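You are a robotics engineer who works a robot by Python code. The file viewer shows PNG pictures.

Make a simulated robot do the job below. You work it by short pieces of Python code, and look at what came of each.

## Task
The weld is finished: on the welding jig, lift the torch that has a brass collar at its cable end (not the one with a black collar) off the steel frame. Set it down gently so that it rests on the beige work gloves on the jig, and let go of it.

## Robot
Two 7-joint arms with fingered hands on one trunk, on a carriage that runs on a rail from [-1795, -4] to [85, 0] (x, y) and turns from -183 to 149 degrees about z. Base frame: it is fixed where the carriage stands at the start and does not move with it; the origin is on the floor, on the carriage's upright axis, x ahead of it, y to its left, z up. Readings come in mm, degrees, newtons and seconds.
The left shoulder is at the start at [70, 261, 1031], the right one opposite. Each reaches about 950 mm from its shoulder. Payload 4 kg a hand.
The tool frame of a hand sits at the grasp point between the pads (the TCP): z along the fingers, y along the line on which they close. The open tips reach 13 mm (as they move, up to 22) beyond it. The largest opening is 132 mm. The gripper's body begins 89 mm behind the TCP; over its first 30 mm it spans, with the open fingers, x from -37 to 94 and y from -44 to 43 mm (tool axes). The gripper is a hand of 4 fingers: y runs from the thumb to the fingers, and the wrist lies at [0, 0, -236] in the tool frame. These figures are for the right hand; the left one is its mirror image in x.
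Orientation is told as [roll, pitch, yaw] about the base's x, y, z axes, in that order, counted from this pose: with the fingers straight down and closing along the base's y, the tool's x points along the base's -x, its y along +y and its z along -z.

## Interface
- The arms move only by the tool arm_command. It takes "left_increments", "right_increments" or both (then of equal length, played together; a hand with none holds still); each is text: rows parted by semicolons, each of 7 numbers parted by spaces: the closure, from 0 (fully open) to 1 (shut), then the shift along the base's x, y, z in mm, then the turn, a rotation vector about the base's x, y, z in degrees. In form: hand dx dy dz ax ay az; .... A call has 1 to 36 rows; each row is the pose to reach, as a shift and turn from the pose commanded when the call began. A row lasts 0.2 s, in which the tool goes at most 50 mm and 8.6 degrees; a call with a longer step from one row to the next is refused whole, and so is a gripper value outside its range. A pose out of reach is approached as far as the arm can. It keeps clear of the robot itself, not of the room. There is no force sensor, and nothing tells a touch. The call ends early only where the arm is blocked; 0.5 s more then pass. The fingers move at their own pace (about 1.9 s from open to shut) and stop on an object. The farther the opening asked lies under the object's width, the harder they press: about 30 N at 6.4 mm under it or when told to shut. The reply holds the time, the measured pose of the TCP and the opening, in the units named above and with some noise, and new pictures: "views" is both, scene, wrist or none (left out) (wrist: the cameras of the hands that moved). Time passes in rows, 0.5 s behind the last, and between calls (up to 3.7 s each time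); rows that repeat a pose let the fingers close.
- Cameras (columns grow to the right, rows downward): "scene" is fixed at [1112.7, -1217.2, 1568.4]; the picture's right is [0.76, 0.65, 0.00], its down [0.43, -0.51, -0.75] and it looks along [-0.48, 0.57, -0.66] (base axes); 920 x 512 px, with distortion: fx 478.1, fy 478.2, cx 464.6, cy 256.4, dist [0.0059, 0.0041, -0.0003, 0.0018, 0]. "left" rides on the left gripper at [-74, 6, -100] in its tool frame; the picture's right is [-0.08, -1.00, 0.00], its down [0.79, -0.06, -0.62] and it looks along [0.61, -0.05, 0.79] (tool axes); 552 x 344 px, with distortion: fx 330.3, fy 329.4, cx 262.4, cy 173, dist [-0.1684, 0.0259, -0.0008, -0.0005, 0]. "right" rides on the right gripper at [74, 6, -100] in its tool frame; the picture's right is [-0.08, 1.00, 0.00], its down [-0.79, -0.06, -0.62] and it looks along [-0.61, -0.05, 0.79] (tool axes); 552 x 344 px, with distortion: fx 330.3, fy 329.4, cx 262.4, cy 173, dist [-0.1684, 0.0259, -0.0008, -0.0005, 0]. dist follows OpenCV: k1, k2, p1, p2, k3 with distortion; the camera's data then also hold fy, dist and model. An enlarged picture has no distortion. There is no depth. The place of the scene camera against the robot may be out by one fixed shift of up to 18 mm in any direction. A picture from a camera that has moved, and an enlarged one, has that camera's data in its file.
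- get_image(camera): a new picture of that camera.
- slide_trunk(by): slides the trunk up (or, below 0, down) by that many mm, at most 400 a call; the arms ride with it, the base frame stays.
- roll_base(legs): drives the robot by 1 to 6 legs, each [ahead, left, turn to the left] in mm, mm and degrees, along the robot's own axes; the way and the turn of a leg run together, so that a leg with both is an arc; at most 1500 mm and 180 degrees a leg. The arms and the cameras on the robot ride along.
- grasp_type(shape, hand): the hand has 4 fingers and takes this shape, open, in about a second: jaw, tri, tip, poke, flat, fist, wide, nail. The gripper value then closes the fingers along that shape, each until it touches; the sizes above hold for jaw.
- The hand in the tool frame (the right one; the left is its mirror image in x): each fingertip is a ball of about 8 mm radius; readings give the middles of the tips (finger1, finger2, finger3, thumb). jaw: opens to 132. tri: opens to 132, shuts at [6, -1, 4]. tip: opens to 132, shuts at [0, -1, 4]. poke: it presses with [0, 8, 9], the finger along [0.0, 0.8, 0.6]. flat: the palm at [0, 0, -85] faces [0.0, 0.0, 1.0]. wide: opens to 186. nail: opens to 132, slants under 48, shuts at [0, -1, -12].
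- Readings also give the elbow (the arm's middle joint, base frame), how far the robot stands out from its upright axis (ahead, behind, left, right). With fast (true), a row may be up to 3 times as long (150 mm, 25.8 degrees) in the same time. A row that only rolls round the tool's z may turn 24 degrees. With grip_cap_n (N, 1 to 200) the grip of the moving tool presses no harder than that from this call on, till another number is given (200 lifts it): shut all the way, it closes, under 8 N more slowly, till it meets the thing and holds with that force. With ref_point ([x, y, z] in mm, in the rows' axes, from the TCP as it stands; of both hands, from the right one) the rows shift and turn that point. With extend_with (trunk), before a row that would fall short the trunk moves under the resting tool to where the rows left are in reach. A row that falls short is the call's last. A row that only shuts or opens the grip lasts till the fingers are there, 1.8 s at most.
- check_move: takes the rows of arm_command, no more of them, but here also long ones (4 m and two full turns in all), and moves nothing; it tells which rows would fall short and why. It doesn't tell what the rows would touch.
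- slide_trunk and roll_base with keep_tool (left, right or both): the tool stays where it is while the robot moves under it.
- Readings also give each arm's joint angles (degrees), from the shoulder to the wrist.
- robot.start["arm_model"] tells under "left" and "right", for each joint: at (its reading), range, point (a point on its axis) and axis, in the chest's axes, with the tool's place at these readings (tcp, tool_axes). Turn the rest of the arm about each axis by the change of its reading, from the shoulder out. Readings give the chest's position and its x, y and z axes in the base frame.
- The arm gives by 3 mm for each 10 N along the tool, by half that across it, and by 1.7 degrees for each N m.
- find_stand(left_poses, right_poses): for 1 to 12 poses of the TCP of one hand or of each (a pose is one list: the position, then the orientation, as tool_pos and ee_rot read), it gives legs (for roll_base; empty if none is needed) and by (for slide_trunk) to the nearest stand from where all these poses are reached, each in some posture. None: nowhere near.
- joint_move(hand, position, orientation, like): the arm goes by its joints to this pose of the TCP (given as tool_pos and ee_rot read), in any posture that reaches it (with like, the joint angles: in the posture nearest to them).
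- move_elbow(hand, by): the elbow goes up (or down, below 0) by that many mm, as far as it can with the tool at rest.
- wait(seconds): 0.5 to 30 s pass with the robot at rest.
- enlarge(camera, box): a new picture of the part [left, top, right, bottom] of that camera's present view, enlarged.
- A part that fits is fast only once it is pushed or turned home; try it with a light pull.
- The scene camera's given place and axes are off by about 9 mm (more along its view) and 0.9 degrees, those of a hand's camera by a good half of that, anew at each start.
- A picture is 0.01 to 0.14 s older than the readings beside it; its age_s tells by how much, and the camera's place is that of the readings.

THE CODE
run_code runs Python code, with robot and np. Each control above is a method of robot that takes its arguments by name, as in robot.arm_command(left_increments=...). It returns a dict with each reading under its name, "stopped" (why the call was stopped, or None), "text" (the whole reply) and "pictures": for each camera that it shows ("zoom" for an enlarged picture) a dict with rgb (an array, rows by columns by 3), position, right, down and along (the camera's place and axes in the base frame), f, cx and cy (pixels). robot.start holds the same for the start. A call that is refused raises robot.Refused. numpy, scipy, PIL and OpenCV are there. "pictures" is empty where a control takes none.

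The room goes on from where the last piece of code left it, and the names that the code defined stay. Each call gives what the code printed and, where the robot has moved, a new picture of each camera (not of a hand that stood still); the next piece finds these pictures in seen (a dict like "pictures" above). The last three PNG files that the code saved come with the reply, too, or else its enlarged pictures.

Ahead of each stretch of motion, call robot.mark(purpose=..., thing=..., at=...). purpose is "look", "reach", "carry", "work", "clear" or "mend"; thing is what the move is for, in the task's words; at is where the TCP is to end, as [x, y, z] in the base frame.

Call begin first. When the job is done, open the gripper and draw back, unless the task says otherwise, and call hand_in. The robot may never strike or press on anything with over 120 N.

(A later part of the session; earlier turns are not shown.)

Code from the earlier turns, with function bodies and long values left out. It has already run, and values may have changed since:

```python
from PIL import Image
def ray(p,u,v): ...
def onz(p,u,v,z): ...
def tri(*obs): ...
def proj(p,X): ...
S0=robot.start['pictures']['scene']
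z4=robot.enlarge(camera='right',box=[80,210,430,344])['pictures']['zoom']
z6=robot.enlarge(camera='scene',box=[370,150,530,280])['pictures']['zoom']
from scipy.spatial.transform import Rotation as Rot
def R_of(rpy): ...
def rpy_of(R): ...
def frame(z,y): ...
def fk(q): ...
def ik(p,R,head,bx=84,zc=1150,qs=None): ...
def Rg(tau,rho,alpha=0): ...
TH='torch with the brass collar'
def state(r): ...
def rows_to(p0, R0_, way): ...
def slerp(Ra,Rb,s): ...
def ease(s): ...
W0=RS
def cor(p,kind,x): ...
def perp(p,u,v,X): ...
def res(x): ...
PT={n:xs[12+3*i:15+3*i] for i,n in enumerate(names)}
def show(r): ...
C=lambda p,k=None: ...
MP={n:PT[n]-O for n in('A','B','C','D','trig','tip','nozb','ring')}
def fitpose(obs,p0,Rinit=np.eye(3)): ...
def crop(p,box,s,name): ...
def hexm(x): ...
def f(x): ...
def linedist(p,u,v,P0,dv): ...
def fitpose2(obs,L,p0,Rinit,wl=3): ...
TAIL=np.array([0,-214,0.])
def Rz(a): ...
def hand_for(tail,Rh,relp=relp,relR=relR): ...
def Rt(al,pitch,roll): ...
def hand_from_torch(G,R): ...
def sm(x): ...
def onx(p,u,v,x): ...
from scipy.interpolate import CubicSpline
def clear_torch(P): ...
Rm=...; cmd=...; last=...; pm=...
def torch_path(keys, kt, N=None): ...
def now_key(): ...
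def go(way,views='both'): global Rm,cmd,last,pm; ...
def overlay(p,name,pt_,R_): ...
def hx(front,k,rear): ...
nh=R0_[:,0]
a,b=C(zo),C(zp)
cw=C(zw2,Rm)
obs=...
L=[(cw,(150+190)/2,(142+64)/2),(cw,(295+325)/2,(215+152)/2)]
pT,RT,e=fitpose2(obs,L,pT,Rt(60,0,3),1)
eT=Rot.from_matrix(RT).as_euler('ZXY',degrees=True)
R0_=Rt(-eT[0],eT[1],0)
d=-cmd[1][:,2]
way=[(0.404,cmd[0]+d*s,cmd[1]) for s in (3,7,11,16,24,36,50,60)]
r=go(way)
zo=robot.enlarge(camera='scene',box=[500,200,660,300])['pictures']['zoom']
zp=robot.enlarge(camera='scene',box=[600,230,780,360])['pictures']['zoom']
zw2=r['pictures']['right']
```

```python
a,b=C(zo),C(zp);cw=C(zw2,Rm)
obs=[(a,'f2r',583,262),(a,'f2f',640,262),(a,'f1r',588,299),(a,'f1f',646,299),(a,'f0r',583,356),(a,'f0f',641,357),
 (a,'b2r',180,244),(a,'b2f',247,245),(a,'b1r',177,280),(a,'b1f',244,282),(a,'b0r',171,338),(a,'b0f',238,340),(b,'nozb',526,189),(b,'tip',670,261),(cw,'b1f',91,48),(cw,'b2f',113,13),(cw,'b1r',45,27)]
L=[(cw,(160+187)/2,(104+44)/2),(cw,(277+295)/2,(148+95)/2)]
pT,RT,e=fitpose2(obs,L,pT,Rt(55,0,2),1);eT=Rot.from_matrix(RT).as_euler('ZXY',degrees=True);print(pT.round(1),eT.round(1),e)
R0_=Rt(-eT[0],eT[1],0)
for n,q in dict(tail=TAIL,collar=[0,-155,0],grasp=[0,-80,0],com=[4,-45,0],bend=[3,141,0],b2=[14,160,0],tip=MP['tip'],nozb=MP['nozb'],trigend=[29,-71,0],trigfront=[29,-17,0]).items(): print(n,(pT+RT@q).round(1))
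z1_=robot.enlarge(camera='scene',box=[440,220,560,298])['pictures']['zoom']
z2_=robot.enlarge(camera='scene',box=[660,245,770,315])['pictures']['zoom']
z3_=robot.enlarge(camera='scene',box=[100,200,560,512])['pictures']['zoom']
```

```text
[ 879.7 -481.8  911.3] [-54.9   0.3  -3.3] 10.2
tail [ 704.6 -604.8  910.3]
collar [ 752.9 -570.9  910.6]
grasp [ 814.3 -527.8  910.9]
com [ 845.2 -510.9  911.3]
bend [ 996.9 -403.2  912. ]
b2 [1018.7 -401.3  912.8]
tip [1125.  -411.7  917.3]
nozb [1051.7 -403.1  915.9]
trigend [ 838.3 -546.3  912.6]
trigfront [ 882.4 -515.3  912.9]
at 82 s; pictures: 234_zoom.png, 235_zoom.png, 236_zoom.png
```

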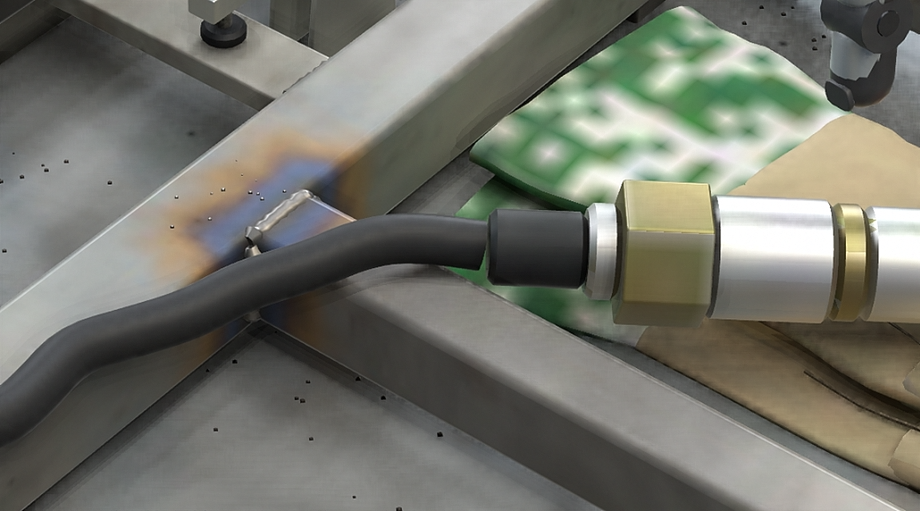

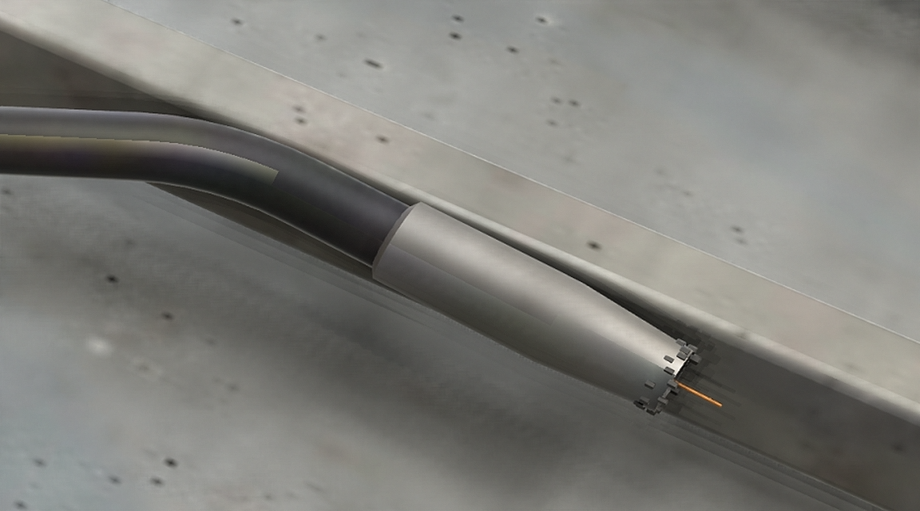

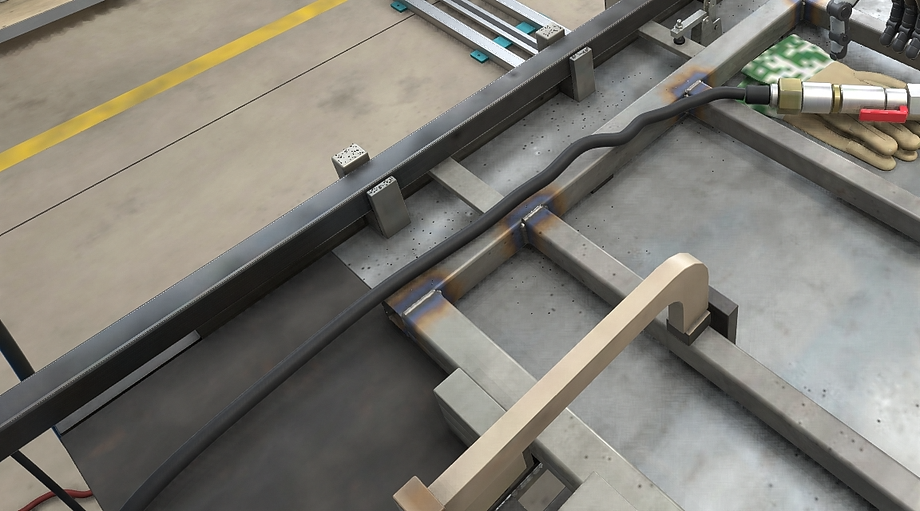

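```python
z_a=robot.enlarge(camera='right',box=[0,0,200,125])['pictures']['zoom']
z_b=robot.enlarge(camera='right',box=[220,90,420,215])['pictures']['zoom']
print('rung0 near edge',[onz(C(z2_),u,v,912.5).round(1) for u,v in [(0,33),(150,97),(600,292),(920,428)]])
print('rung0 far edge',[onz(C(z2_),u,v,913.2).round(1) for u,v in [(150,0),(500,152),(920,338)]])
print('rung1 inner edge',[onz(C(z1_),u,v,913.2).round(1) for u,v in [(315,196),(560,328),(900,510)]])
print('rung1 outer edge',[onz(C(z1_),u,v,912.5).round(1) for u,v in [(400,325),(720,510)]])
```

```text
rung0 near edge [array([ 930.8, -388.3,  912.5]), array([ 974.4, -387.9,  912.5]), array([1095. , -388.1,  912.5]), array([1172.1, -387.3,  912.5])]
rung0 far edge [array([ 957.9, -348. ,  913.2]), array([1056.7, -350.3,  913.2]), array([1163.5, -354.1,  913.2])]
rung1 inner edge [array([ 654.1, -619.5,  913.2]), array([ 750.2, -620.2,  913.2]), array([ 869.2, -620.6,  913.2])]
rung1 outer edge [array([ 711.6, -649.5,  912.5]), array([ 829.5, -652.7,  912.5])]
at 82 s; pictures: 237_zoom.png, 238_zoom.png
```

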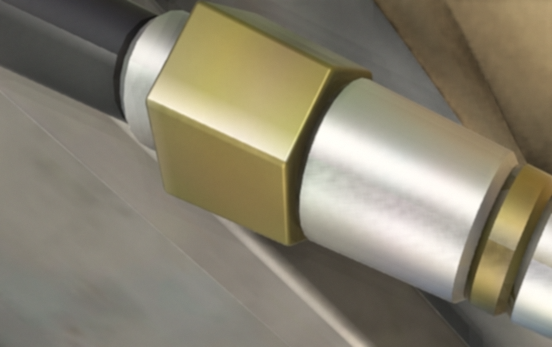

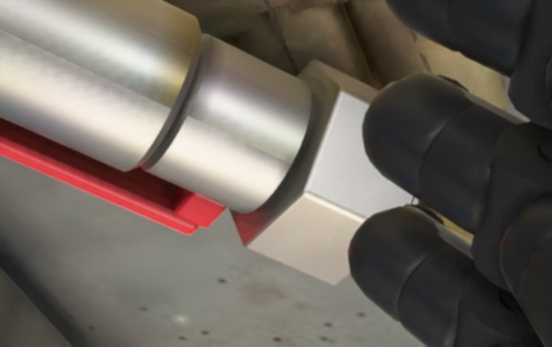

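```python
ca,cb=C(z_a,Rm),C(z_b,Rm)
obs=[o for o in obs if o[0] is not cw]+[(ca,'b3r',199,3),(ca,'b3f',335,68),(ca,'b2r',148,98),(ca,'b2f',286,162),(ca,'b1r',165,192),(ca,'b1f',287,245),(cb,'f3r',341,91),(cb,'f2r',305,192),(cb,'f1r',246,246),(cb,'f1f',334,285)]
pT,RT,e=fitpose(obs,pT,RT);eT=Rot.from_matrix(RT).as_euler('ZXY',degrees=True);print(pT.round(1),eT.round(1),e)
for n,q in dict(tail=TAIL,collar=[0,-155,0],com=[4,-45,0],bend=[3,141,0],b2=[14,160,0],tip=MP['tip'],nozb=MP['nozb']).items(): print(n,(pT+RT@q).round(1))
for z in (908,911,914,917):
    print(z,[onz(C(z2_),u,v,z).round(0) for u,v in [(150,146),(230,165),(310,200),(400,242),(560,313),(672,378)]],onz(C(z1_),491,247,z).round(0))
```

```text
[ 880.2 -482.8  913.7] [-51.6  -2.1   0.7] [2.  1.2 0.5 1.4 0.4 1.1 0.7 0.9 2.  2.5 2.8 3.  1.7 3.1 2.2 2.1 1.9 1.4
 1.4 1.  1.6 0.5 0.6 0.2]
tail [ 712.7 -615.8  921.4]
collar [ 758.8 -579.1  919.3]
com [ 847.4 -513.9  915.3]
bend [ 992.4 -397.6  908.6]
b2 [1014.1 -394.4  907.8]
tip [1120.9 -398.6  904.1]
nozb [1047.3 -394.3  908.4]
908 [array([ 981., -402.,  908.]), array([1001., -396.,  908.]), array([1023., -396.,  908.]), array([1048., -397.,  908.]), array([1089., -397.,  908.]), array([1119., -403.,  908.])] [ 709. -599.  908.]
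911 [array([ 982., -406.,  911.]), array([1002., -399.,  911.]), array([1024., -399.,  911.]), array([1048., -400.,  911.]), array([1089., -401.,  911.]), array([1119., -407.,  911.])] [ 711. -602.  911.]
914 [array([ 983., -409.,  914.]), array([1002., -403.,  914.]), array([1024., -403.,  914.]), array([1048., -404.,  914.]), array([1090., -405.,  914.]), array([1119., -410.,  914.])] [ 712. -604.  914.]
917 [array([ 983., -413.,  917.]), array([1003., -407.,  917.]), array([1025., -407.,  917.]), array([1049., -408.,  917.]), array([1090., -408.,  917.]), array([1119., -414.,  917.])] [ 714. -607.  917.]
at 82 s; pictures: none, as the robot has not moved
```

```python
robot.mark(purpose='clear',thing=TH,at=[705,-505,1130])
pE=np.array([705,-505,1130.]);RE=R_of([0,0,0])
N=8;way=[]
for i in range(1,N+1):
    s=sm(i/N);ctrl=cmd[0]+np.array([-15,15,90])
    way.append((0.404*(1-min(1,i/6)),(1-s)**2*cmd[0]+2*s*(1-s)*ctrl+s*s*pE,slerp(cmd[1],RE,s)))
r=go(way)
W=r['pictures']['right'];cW=C(W,Rm)
def zoom_at(X,w=100):
    u,v=proj(cW,X);h=w*344/552
    l=np.clip(u-w/2,0,552-w);t=np.clip(v-h/2,0,344-h)
    return robot.enlarge(camera='right',box=[int(l),int(t),int(l+w),int(t+h)])['pictures']['zoom']
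zA=zoom_at([1040,-395,910]);zB=zoom_at([715,-605,915]);zC=zoom_at([850,-500,915],220)
```

```text
stopped None
right_tool_pos [704.6, -506.9, 1128.8]
right_ee_rot [-0.4, -0.8, 0.5]
right_gripper_width 131.0
right_fingertips [[23.2, 74.6, 4.0], [-0.2, 75.2, 4.9], [-22.6, 73.7, 5.2], [0.4, -74.7, 3.9]]
right_joint angles [143.9, 37.3, 59.5, 91.5, 50.7, 81.5, -0.1]
chest position [82.8, -0.9, 1153.6]
tips [array([ 680.8, -432.5, 1124. ]), array([ 704.2, -431.7, 1123.4]), array([ 726.6, -433. , 1123.4]), array([ 704.9, -581.6, 1125.4])]
[[0.6697, 0.7427, -0.0001], [-0.7427, 0.6697, 0.0], [0.0001, 0.0, 1.0]]
sag [-0.4 -1.9 -1.2] [-0.4 -0.8  0.5]
at 84 s; pictures: scene, right, 241_zoom.png, 242_zoom.png, 243_zoom.png
```

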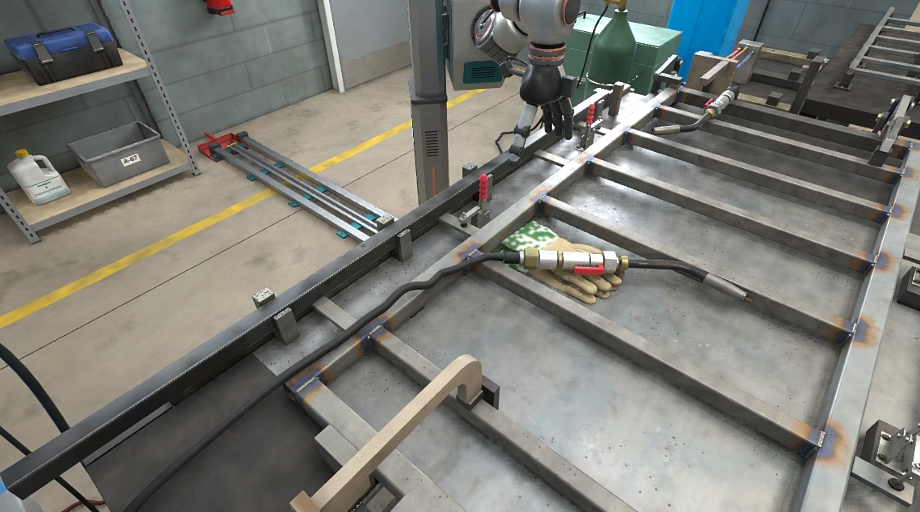

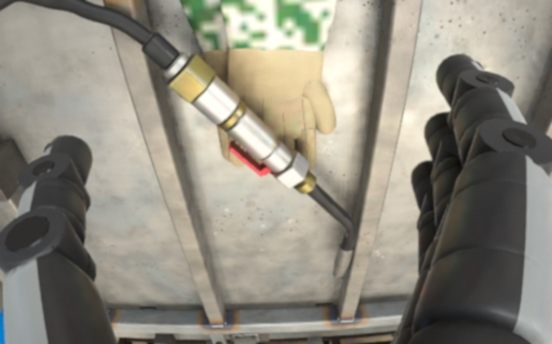

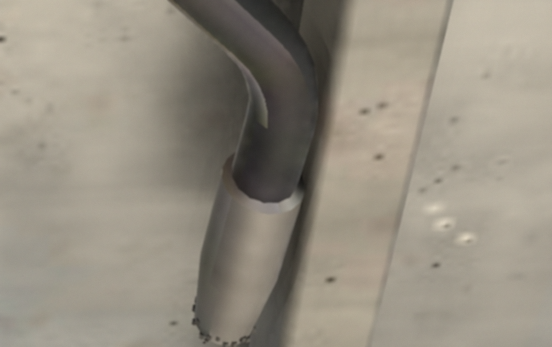

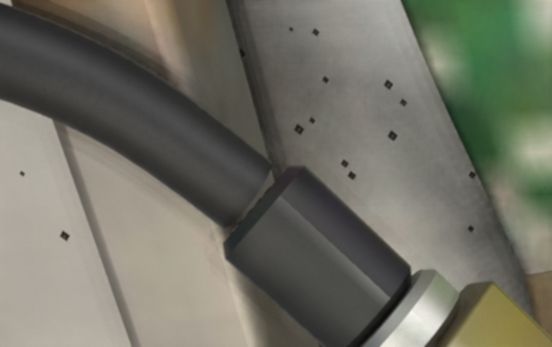

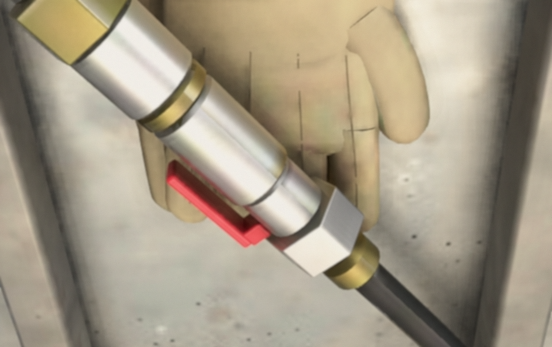

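```python
zD=robot.enlarge(camera='right',box=[0,0,190,118])['pictures']['zoom']
zE=robot.enlarge(camera='scene',box=[350,220,530,345])['pictures']['zoom']
zF=robot.enlarge(camera='left',box=[480,235,552,335])['pictures']['zoom']
```

```text
at 84 s; pictures: 245_zoom.png, 246_zoom.png, 247_zoom.png
```

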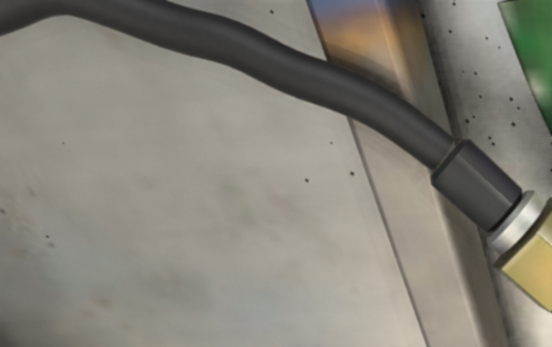

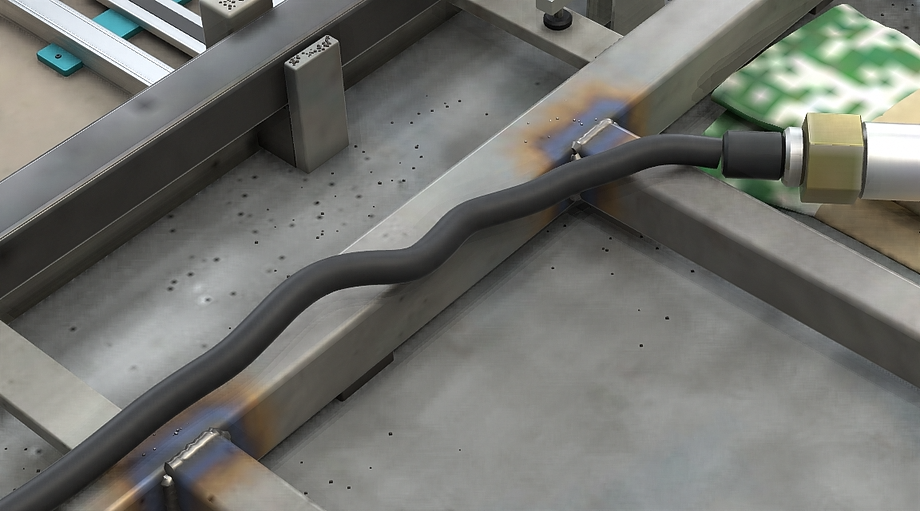

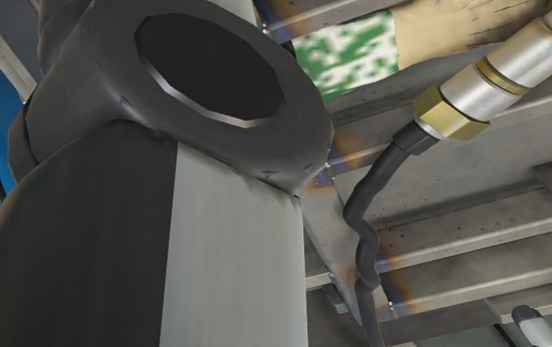

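```python
sc=[(722,152),(670,149),(620,161),(560,185),(510,204),(470,216),(440,244),(410,265),(360,270),(315,281),(270,318),(225,360),(170,396),(100,452),(20,510)]
wr=np.array([(445,160),(420,133),(390,110),(350,92),(300,74),(260,56),(220,38),(170,24),(110,6),(65,-4),(25,6),(0,17)],float)
wd=np.vstack([np.linspace(wr[i],wr[i+1],20) for i in range(len(wr)-1)])
cE,cD=C(zE),C(zD,Rm)
for u,v in sc:
    best=min(((np.min(np.linalg.norm(wd-proj(cD,onz(cE,u,v,z)),axis=1)),z) for z in np.arange(870,975,1.0)))
    print((u,v),round(best[0],1),onz(cE,u,v,best[1]).round(0),'| at 923',onz(cE,u,v,923).round(0))
print('tube outer',[onz(cE,u,v,913.2).round(0) for u,v in [(340,253),(500,130),(620,38)]])
print('tube inner',[onz(cE,u,v,912.5).round(0) for u,v in [(260,400),(450,265)]])
print('post foot',[onz(cE,u,v,868).round(0) for u,v in [(307,172),(347,143),(262,150)]],'top',[onz(cE,u,v,940).round(0) for u,v in [(296,70),(338,42)]])
print('beam foot',[onz(cE,u,v,868).round(0) for u,v in [(20,325),(240,165)]])
print('link',[onz(cE,u,v,900).round(0) for u,v in [(0,320),(120,410),(0,390),(70,448)]],[onz(cE,u,v,900).round(0) for u,v in [(470,5),(580,70),(620,38)]])
for u,v in [(355,320),(290,380),(240,415),(200,447),(160,482),(130,510)]:
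    print([onz(C(S0),u,v,z).round(0) for z in (923,880)])
```

```text
(722, 152) 0.5 [ 716. -611.  922.] | at 923 [ 716. -612.  923.]
(670, 149) 0.8 [ 696. -628.  924.] | at 923 [ 695. -627.  923.]
(620, 161) 1.9 [ 684. -652.  926.] | at 923 [ 682. -650.  923.]
(560, 185) 0.7 [ 669. -681.  922.] | at 923 [ 670. -682.  923.]
(510, 204) 1.6 [ 660. -708.  923.] | at 923 [ 660. -708.  923.]
(470, 216) 0.6 [ 655. -730.  928.] | at 923 [ 651. -726.  923.]
(440, 244) 15.2 [ 656. -751.  926.] | at 923 [ 653. -749.  923.]
(410, 265) 56.3 [ 648. -764.  917.] | at 923 [ 652. -769.  923.]
(360, 270) 152.1 [ 630. -780.  914.] | at 923 [ 637. -786.  923.]
(315, 281) 236.8 [ 614. -794.  908.] | at 923 [ 626. -804.  923.]
(270, 318) 291.7 [ 603. -816.  893.] | at 923 [ 627. -834.  923.]
(225, 360) 337.9 [ 594. -838.  876.] | at 923 [ 630. -864.  923.]
(170, 396) 412.8 [ 586. -867.  870.] | at 923 [ 628. -894.  923.]
(100, 452) 500.4 [ 587. -910.  870.] | at 923 [ 629. -934.  923.]
(20, 510) 608.4 [ 586. -955.  870.] | at 923 [ 627. -975.  923.]
tube outer [array([ 614., -777.,  913.]), array([ 613., -661.,  913.]), array([ 612., -563.,  913.])]
tube inner [array([ 652., -865.,  912.]), array([ 659., -749.,  912.])]
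post foot [array([ 520., -714.,  868.]), array([ 520., -684.,  868.]), array([ 489., -717.,  868.])] top [array([ 523., -715.,  940.]), array([ 524., -685.,  940.])]
beam foot [array([ 493., -882.,  868.]), array([ 489., -733.,  868.])]
link [array([ 512., -902.,  900.]), array([ 599., -902.,  900.]), array([ 548., -929.,  900.]), array([ 599., -931.,  900.])] [array([ 518., -580.,  900.]), array([ 603., -585.,  900.]), array([ 602., -550.,  900.])]
[array([ 614., -915.,  923.]), array([ 579., -895.,  880.])]
[array([  632., -1061.,   923.]), array([  598., -1051.,   880.])]
[array([  627., -1144.,   923.]), array([  593., -1140.,   880.])]
[array([  629., -1207.,   923.]), array([  595., -1206.,   880.])]
[array([  634., -1264.,   923.]), array([  601., -1268.,   880.])]
[array([  640., -1304.,   923.]), array([  608., -1310.,   880.])]
at 84 s; pictures: none, as the robot has not moved
```

```python
RC=Rg(22,0)
tipC=np.array([627.5,-830,925.0])
pC=tipC-4.6*RC[:,2]+0.7*RC[:,1]+np.array([0.3,1.6,1.2])   # less the arm's standing offset
print(ik(pC,RC,47.9,bx=84,zc=1155,qs=np.array(last['right_joint angles'])))
N=17;way=[]
for i in range(1,N+1):
    s=sm(i/N);ctrl=pC-190*RC[:,2]
    p=(1-s)**2*cmd[0]+2*s*(1-s)*ctrl+s*s*pC
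    way.append((0.67*min(1,i/9),p,slerp(cmd[1],RC,min(1,i/12))))
print(max(np.linalg.norm(b_[1]-a_[1]) for a_,b_ in zip([(0,cmd[0])]+way,way)),[w_[1].round(0) for w_ in way[-6:]])
robot.mark(purpose='mend',thing="the torch's cable",at=list(pC.round(0)))
r=go(way)
zE=robot.enlarge(camera='scene',box=[340,215,520,340])['pictures']['zoom']
```

```text
(array([132.,  90.,  49.,  56.,  93.,  67., -99.]), 0.0, 685.0, array([ 579., -397., 1152.]))
32.99614300978027 [array([ 631., -785., 1002.]), array([ 629., -799.,  983.]), array([ 628., -810.,  965.]), array([ 627., -818.,  949.]), array([ 627., -824.,  937.]), array([ 627., -827.,  930.])]
stopped None
right_tool_pos [626.5, -826.7, 929.8]
right_ee_rot [-0.4, 21.3, 90.5]
right_gripper_width 43.3
right_fingertips [[22.8, 30.4, 5.0], [-0.3, 30.0, 5.5], [-23.1, 29.8, 5.6], [-0.2, -32.1, 4.5]]
right_joint angles [146.9, 92.8, 30.4, 54.0, 97.0, 69.8, -98.6]
chest position [82.4, -0.3, 1156.1]
tips [array([ 596.3, -850.1,  933.2]), array([ 596.6, -828.8,  924.4]), array([ 596.6, -807.5,  916. ]), array([ 658.6, -827.8,  925.7])]
[[0.6697, 0.7427, 0.0], [-0.7427, 0.6697, -0.0001], [0.0, 0.0001, 1.0]]
sag [-0.6 -0.  -0.7] [ 0.7  -0.37  0.65]
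at 88 s; pictures: scene, right, 250_zoom.png
```

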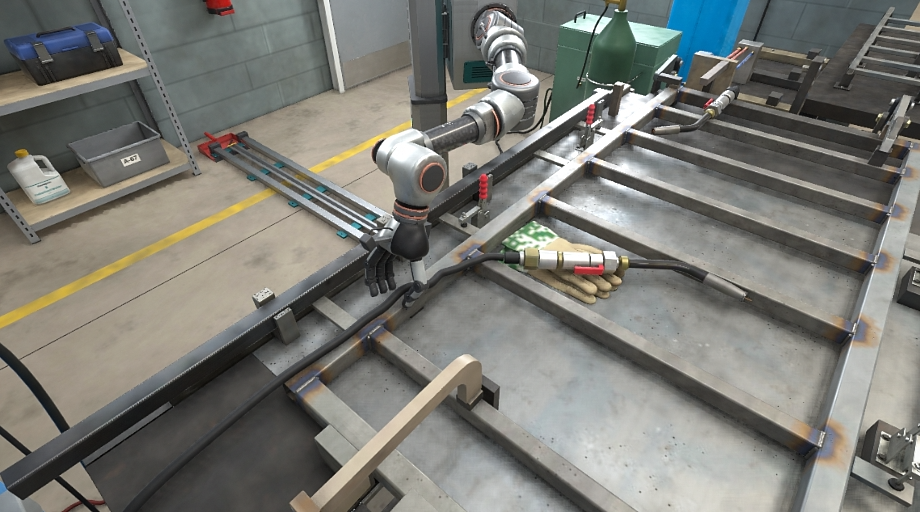

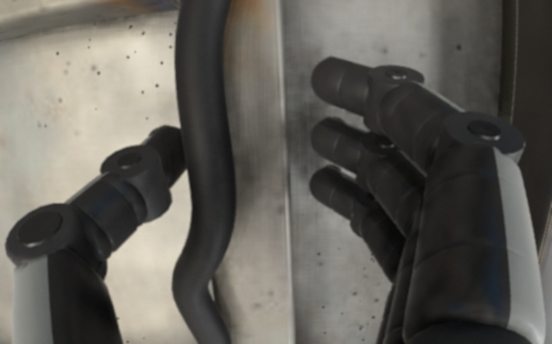

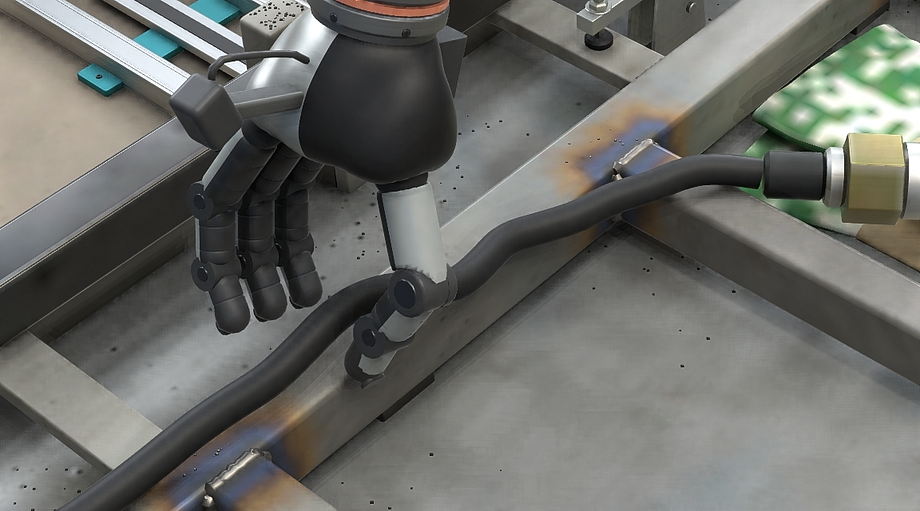

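```python
Wc=C(r['pictures']['right'],Rm);cE=C(zE)
wr=np.array([(204,0),(200,50),(200,90),(205,130),(211,170),(211,210),(203,245),(193,280),(196,305),(212,340)],float)
wd=np.vstack([np.linspace(wr[i],wr[i+1],20) for i in range(len(wr)-1)])
for u,v in [(520,232),(490,248),(465,280),(370,295),(335,315),(300,350),(260,385),(200,425),(140,470)]:
    best=min(((np.min(np.linalg.norm(wd-proj(Wc,onz(cE,u,v,z)),axis=1)),z) for z in np.arange(900,975,0.5)))
    print((u,v),round(best[0],1),onz(cE,u,v,best[1]).round(0))
```

```text
(520, 232) 21.9 [ 652. -720.  922.]
(490, 248) 0.6 [ 651. -741.  926.]
(465, 280) 0.7 [ 656. -763.  925.]
(370, 295) 0.7 [ 641. -809.  940.]
(335, 315) 0.6 [ 639. -828.  941.]
(300, 350) 0.7 [ 640. -851.  938.]
(260, 385) 0.8 [ 639. -874.  934.]
(200, 425) 59.8 [ 625. -899.  920.]
(140, 470) 118.6 [ 609. -923.  900.]
at 88 s; pictures: none, as the robot has not moved
```

```python
robot.mark(purpose='mend',thing="the torch's cable",at=[639,-827,941])
p1=cmd[0]+np.array([12,0,11.5])
r=robot.arm_command(right_increments=rows_to(*cmd,[(0.69,cmd[0]+[7,0,7],cmd[1]),(0.75,p1,cmd[1]),(1.0,p1,cmd[1])]),grip_cap_n=20,views='wrist');show(r)
cmd=(p1.copy(),cmd[1]);Image.fromarray(r['pictures']['right']['rgb']).save('pinch.png')
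if 8<r['right_gripper_width']<24:
    robot.mark(purpose='mend',thing="the torch's cable",at=[563,-765,944])
    sp=CubicSpline([0,4,9],np.array([[0,0,0,0],[-33,22,3,-4],[-76,62,2,-12.]]),bc_type='clamped')
    way=[(1.0,p1+sp(i)[:3],Rz(sp(i)[3])@cmd[1]) for i in range(1,10)]
    r=go(way)
    zE=robot.enlarge(camera='scene',box=[330,190,780,400])['pictures']['zoom'];overlay(zE,'zE.png',pT,RT)
```

```text
stopped None
right_tool_pos [638.0, -828.3, 940.3]
right_ee_rot [-0.4, 21.3, 90.5]
right_gripper_width 4.6
right_fingertips [[23.1, 8.9, 6.2], [0.3, 12.9, 5.1], [-23.4, 7.0, 6.8], [-0.1, -20.0, 5.2]]
right_joint angles [143.5, 93.9, 29.0, 50.9, 99.6, 72.6, -95.6]
chest position [82.3, -0.3, 1156.1]
tips [array([ 629.4, -852.2,  942.9]), array([ 625.2, -830.6,  935.6]), array([ 630.9, -809. ,  925.4]), array([ 658.1, -829.9,  935.5])]
at 90 s; pictures: scene, right, pinch.png
```

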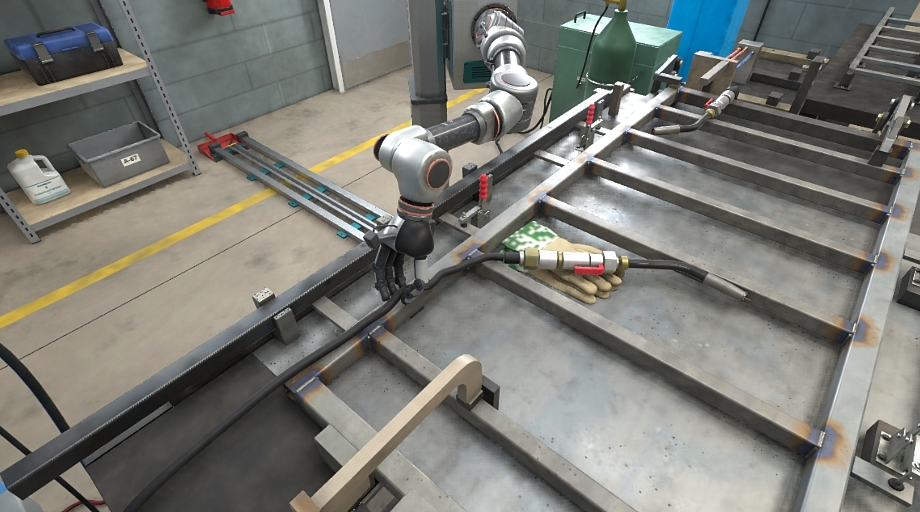

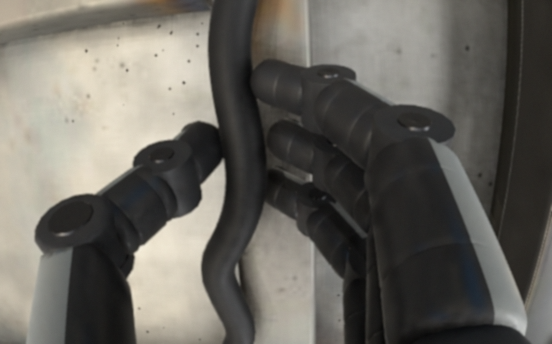

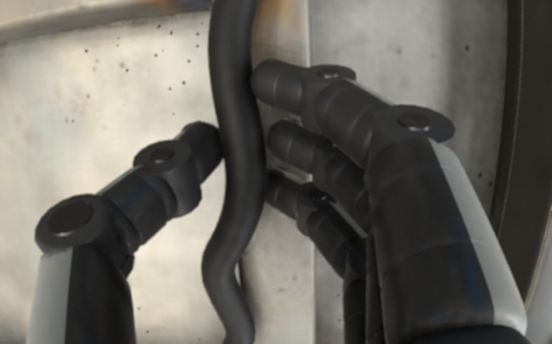

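```python
robot.mark(purpose='mend',thing="the torch's cable",at=[563,-765,944])
sp=CubicSpline([0,4,9],np.array([[0,0,0,0],[-33,22,3,-4],[-76,62,2,-12.]]),bc_type='clamped')
way=[(1.0,p1+sp(i)[:3],Rz(sp(i)[3])@cmd[1]) for i in range(1,10)]
r=go(way)
zE=robot.enlarge(camera='scene',box=[330,190,780,400])['pictures']['zoom'];overlay(zE,'zE.png',pT,RT)
```

```text
stopped None
right_tool_pos [562.8, -769.2, 941.5]
right_ee_rot [-0.4, 21.2, 78.6]
right_gripper_width 5.7
right_fingertips [[23.0, 7.7, 5.4], [-1.4, 11.7, 5.1], [-23.5, 2.9, 5.5], [0.8, -18.5, 4.5]]
right_joint angles [149.3, 73.7, 49.6, 82.8, 78.4, 53.8, -102.9]
chest position [82.7, -1.3, 1154.4]
tips [array([ 550.7, -790.6,  944.7]), array([ 551.3, -767.5,  936.2]), array([ 563.9, -749.1,  927.9]), array([ 580.5, -775.1,  937.7])]
[[0.6697, 0.7427, 0.0008], [-0.7427, 0.6697, 0.0008], [0.0, -0.0012, 1.0]]
sag [-0.3 -4.5 -2.5] [ 0.71 -0.53  0.75]
at 93 s; pictures: scene, right, zE.png
```

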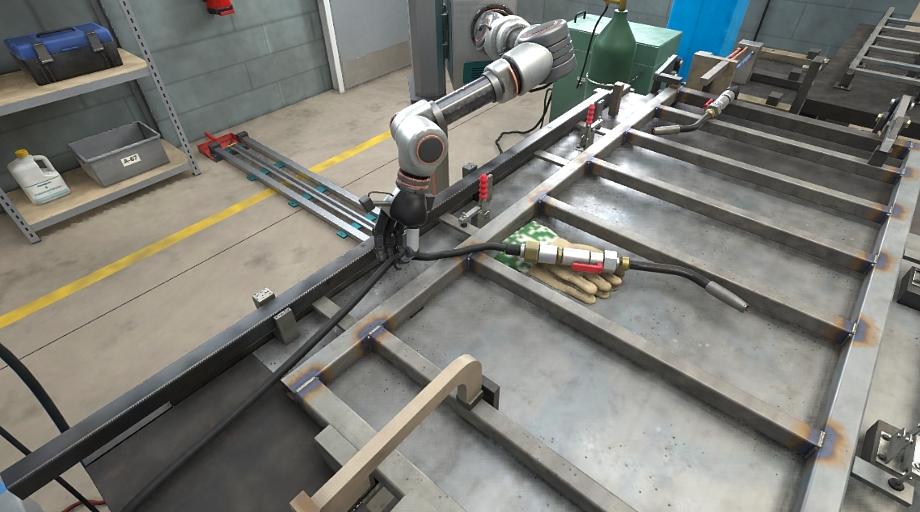

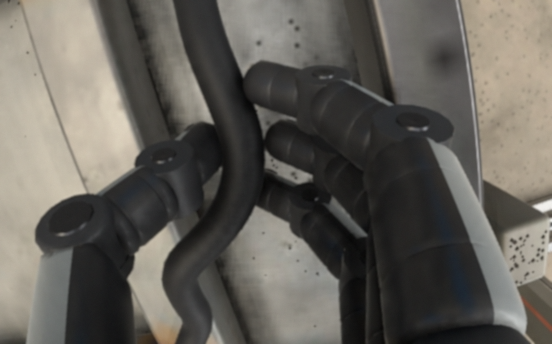

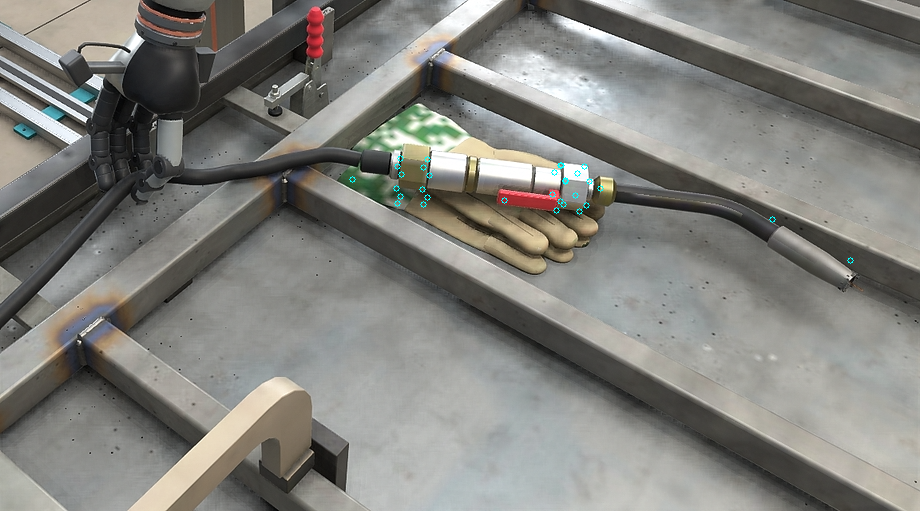

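```python
cz=C(z6)
print('beam inner top edge',[onx(cz,u,v,x).round(0) for x in (495,502) for u,v in [(100,470),(560,160)]])
print('beam edges tri', tri((C(z6),278,323),(C(z4,W0),265,188)), PT['post'])
Wc=C(r['pictures']['right'],Rm)
for z in (925,930,935,940,945):
    print(z,'scene',onz(cz,100,470,z).round(0),onz(cz,100,372,z).round(0),'wrist',onz(Wc,378,30,z).round(0),onz(Wc,465,30,z).round(0))
zo=robot.enlarge(camera='scene',box=[500,200,660,300])['pictures']['zoom']
zp=robot.enlarge(camera='scene',box=[600,230,780,360])['pictures']['zoom']
```

```text
beam inner top edge [array([ 495., -810.,  900.]), array([ 495., -432.,  898.]), array([ 502., -815.,  907.]), array([ 502., -441.,  905.])]
beam edges tri (array([ 517. , -698.3,  939.3]), [0.4, 0.4]) [ 462.18822682 -698.85143314  948.82238059]
925 scene [ 519. -826.  925.] [ 460. -776.  925.] wrist [ 505. -800.  925.] [ 469. -793.  925.]
930 scene [ 524. -829.  930.] [ 465. -779.  930.] wrist [ 506. -800.  930.] [ 472. -793.  930.]
935 scene [ 529. -832.  935.] [ 471. -782.  935.] wrist [ 508. -800.  935.] [ 475. -793.  935.]
940 scene [ 534. -835.  940.] [ 476. -786.  940.] wrist [ 510. -799.  940.] [ 478. -793.  940.]
945 scene [ 538. -838.  945.] [ 481. -789.  945.] wrist [ 511. -799.  945.] [ 481. -793.  945.]
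at 93 s; pictures: 258_zoom.png, 259_zoom.png
```

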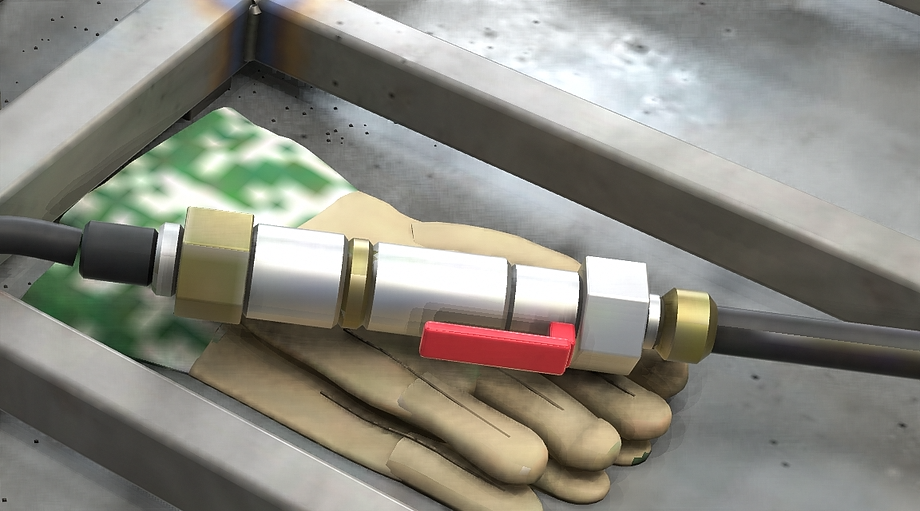

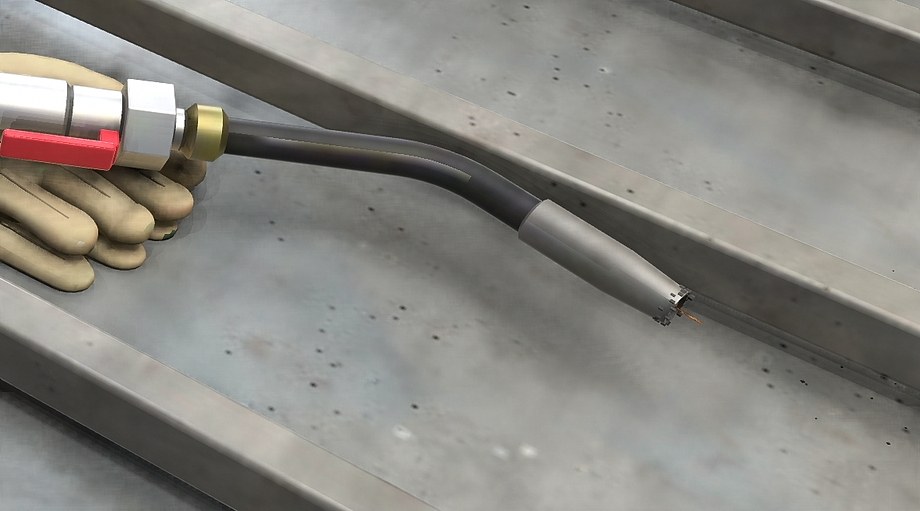

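```python
robot.mark(purpose='mend',thing="the torch's cable",at=[547,-746,966])
p0=cmd[0].copy();base=pm.copy()
keys=np.array([[*pm,0],[548,-748,974,-5],[517,-706,982,-15],[494,-670,982,-24],[518,-708,981,-16],[546,-745,966,-6]],float)
keys[-1,1]-=3;keys[-2,1]-=2   # the hand springs forward as the pull goes
sp=CubicSpline([0,3,6,10,14,18],keys,bc_type='clamped')
way=[(1.0,p0+sp(i)[:3]-base,Rz(sp(i)[3])@cmd[1]) for i in range(1,19)]
print([w_[1].round(0) for w_ in way[:5]])
r=go(way)
zE=robot.enlarge(camera='scene',box=[330,190,780,400])['pictures']['zoom'];overlay(zE,'zE.png',pT,RT)
```

```text
[array([ 561., -762.,  950.]), array([ 556., -754.,  963.]), array([ 548., -743.,  976.]), array([ 539., -730.,  983.]), array([ 528., -716.,  985.])]
stopped None
right_tool_pos [545.0, -745.4, 965.1]
right_ee_rot [0.1, 21.2, 72.9]
right_gripper_width 5.6
right_fingertips [[22.8, 5.6, 4.5], [-1.4, 11.7, 5.1], [-23.5, 2.9, 5.5], [0.8, -18.5, 4.5]]
right_joint angles [145.2, 69.8, 51.4, 88.5, 75.8, 55.4, -98.6]
chest position [82.2, -0.3, 1154.1]
tips [array([ 532.9, -765.6,  969.2]), array([ 533.7, -742.5,  959.9]), array([ 548.1, -725.5,  951.5]), array([ 562. , -753.1,  961.2])]
[[0.6696, 0.7427, 0.0004], [-0.7427, 0.6696, 0.0005], [0.0001, -0.0006, 1.0]]
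sag [-1.3 -1.9 -3.4] [ 0.79 -0.15  0.86]
at 98 s; pictures: scene, right, zE.png
```

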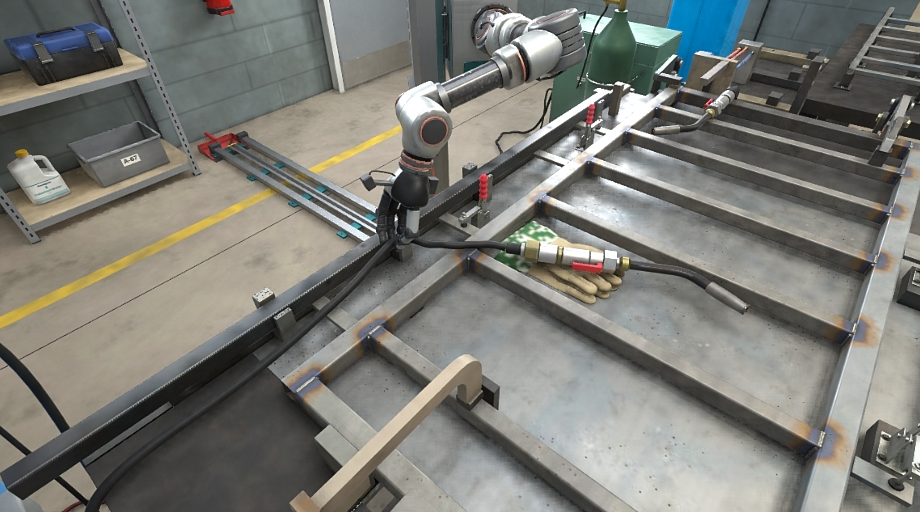

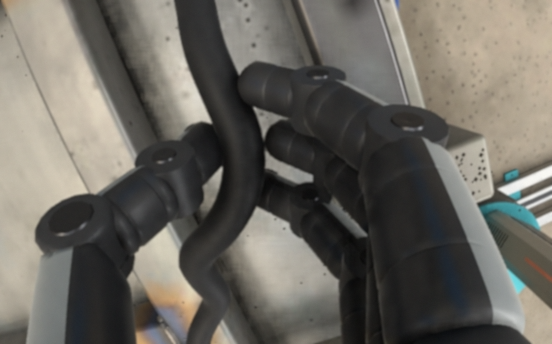

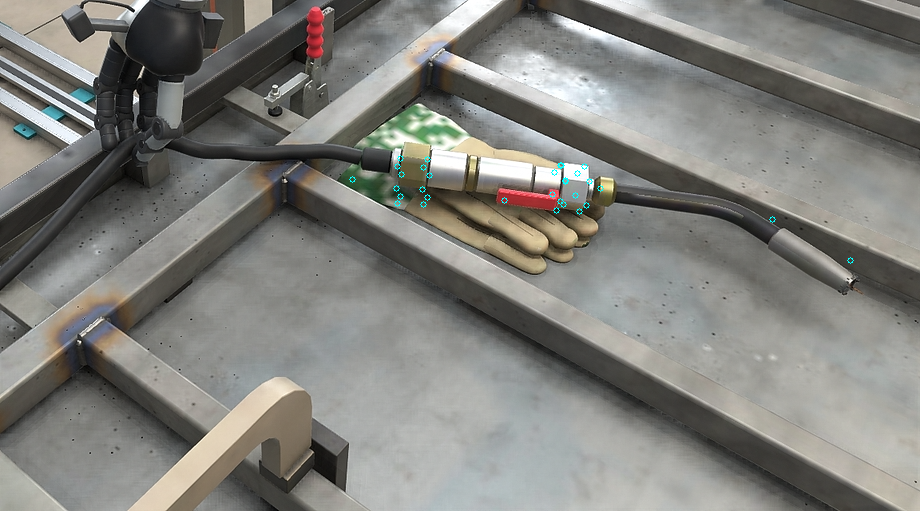

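```python
robot.mark(purpose='mend',thing="the torch's cable",at=[562,-762,930])
p0=cmd[0].copy()
way=[(1.0,p0+np.array([16,-15,0])*sm(min(1,i/4))+np.array([0,0,-35])*sm(i/6),Rz(4*sm(i/6))@cmd[1]) for i in range(1,7)]
way+=[(0.80,way[-1][1],way[-1][2]),(0.74,way[-1][1],way[-1][2])]
r=go(way)
zE=robot.enlarge(camera='scene',box=[330,190,780,400])['pictures']['zoom'];overlay(zE,'zE.png',pT,RT)
```

```text
stopped None
right_tool_pos [562.7, -760.1, 931.2]
right_ee_rot [-0.2, 21.1, 76.6]
right_gripper_width 36.2
right_fingertips [[23.2, 25.8, 5.5], [0.3, 24.3, 5.2], [-24.1, 24.1, 5.3], [0.0, -29.3, 3.9]]
right_joint angles [146.7, 73.3, 53.3, 84.2, 77.8, 52.5, -100.7]
chest position [82.2, -0.0, 1154.2]
tips [array([ 532.1, -777.1,  934.3]), array([ 538.6, -756.6,  926.4]), array([ 544. , -734.5,  917.5]), array([ 590.9, -768.2,  927.7])]
[[0.6697, 0.7427, 0.0001], [-0.7427, 0.6697, 0.0003], [0.0001, -0.0003, 1.0]]
sag [ 0.4 -1.6 -2.3] [ 0.83 -0.39  0.67]
at 101 s; pictures: scene, right, zE.png
```

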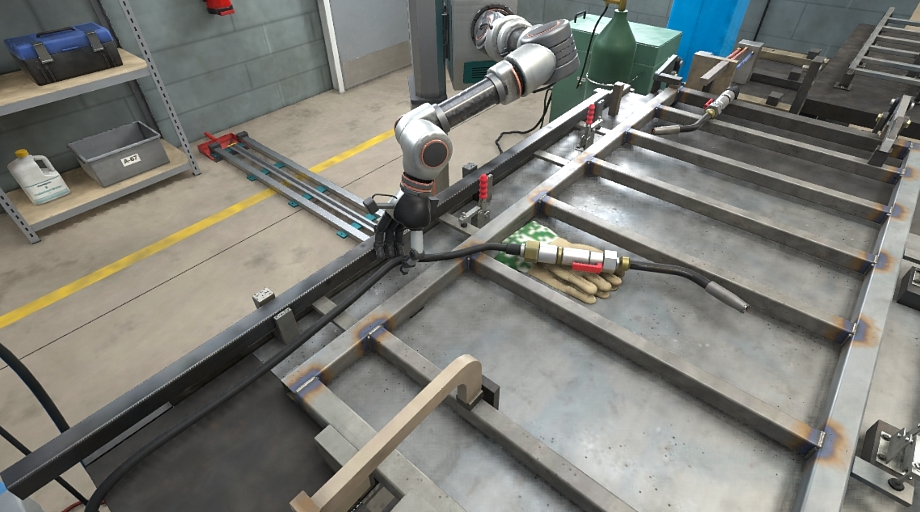

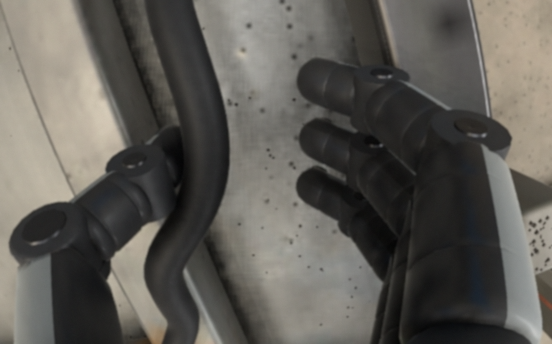

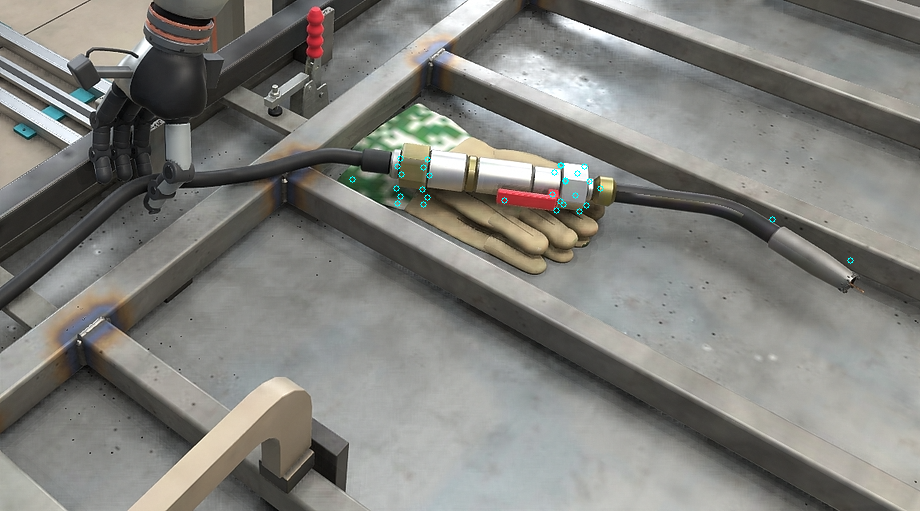

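```python
robot.mark(purpose='clear',thing="the torch's cable",at=[590,-735,1010])
p0=cmd[0].copy();d=-cmd[1][:,2];ex=-cmd[1][:,1]
way=[(c_,p0+ex*a_+d*b_,cmd[1]) for c_,a_,b_ in [(0.71,3,1),(0.68,7,3),(0.65,11,7),(0.62,15,14),(0.59,18,26),(0.56,20,45),(0.54,20,66),(0.52,20,82)]]
r=go(way)
zE=robot.enlarge(camera='scene',box=[330,190,780,400])['pictures']['zoom'];overlay(zE,'zE.png',pT,RT)
```

```text
stopped None
right_tool_pos [587.9, -734.7, 1007.1]
right_ee_rot [-0.2, 21.2, 76.6]
right_gripper_width 62.7
right_fingertips [[23.0, 39.0, 5.3], [0.1, 38.9, 4.5], [-23.4, 39.1, 6.6], [0.3, -41.0, 4.9]]
right_joint angles [143.4, 65.7, 51.3, 85.8, 72.2, 58.9, -96.5]
chest position [83.3, -0.5, 1155.0]
tips [array([ 544.6, -748.4, 1010.3]), array([ 549.7, -727.4, 1002.8]), array([ 554.4, -706.8,  992.4]), array([ 627.3, -746.2, 1002.8])]
[[0.6697, 0.7426, 0.0001], [-0.7426, 0.6697, 0.0], [-0.0001, -0.0001, 1.0]]
sag [-1.2 -1.2 -2.4] [ 0.73 -0.37  0.67]
at 103 s; pictures: scene, right, zE.png
```

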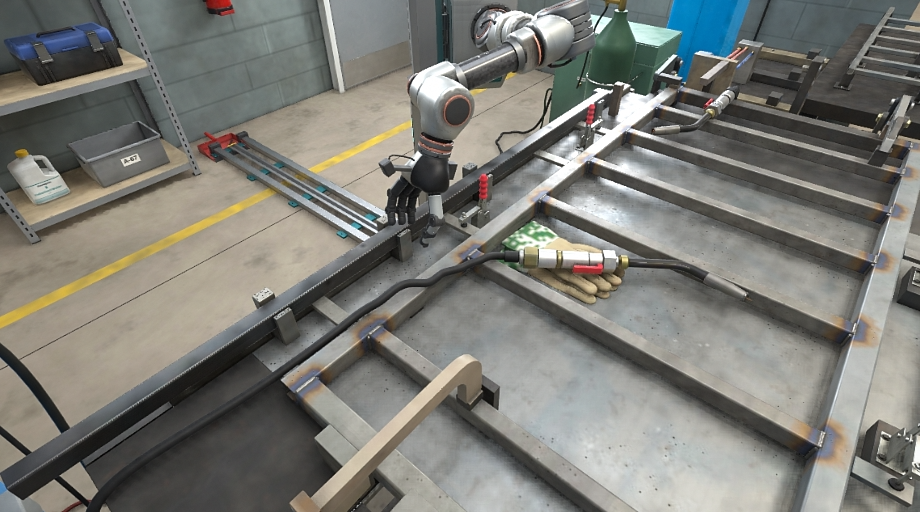

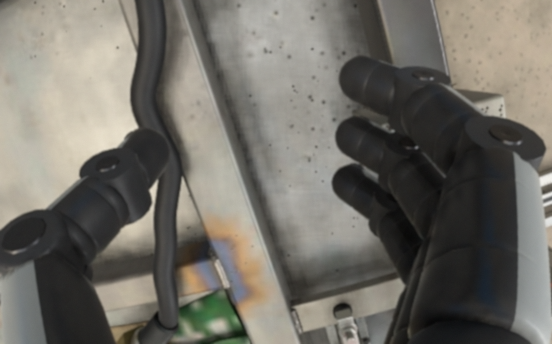

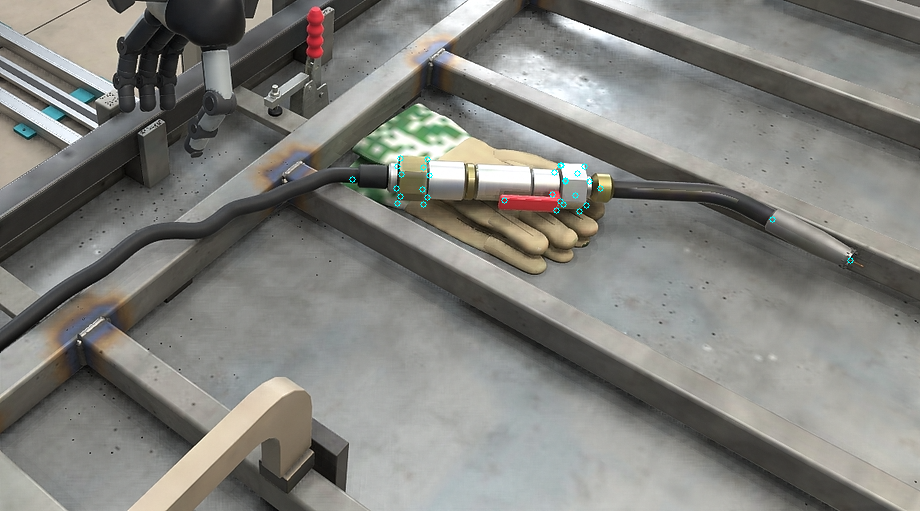

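```python
z1_=robot.enlarge(camera='scene',box=[440,220,560,298])['pictures']['zoom']
z2_=robot.enlarge(camera='scene',box=[540,225,760,330])['pictures']['zoom']
z3_=robot.enlarge(camera='scene',box=[0,290,340,512])['pictures']['zoom']
```

```text
at 103 s; pictures: 272_zoom.png, 273_zoom.png, 274_zoom.png
```

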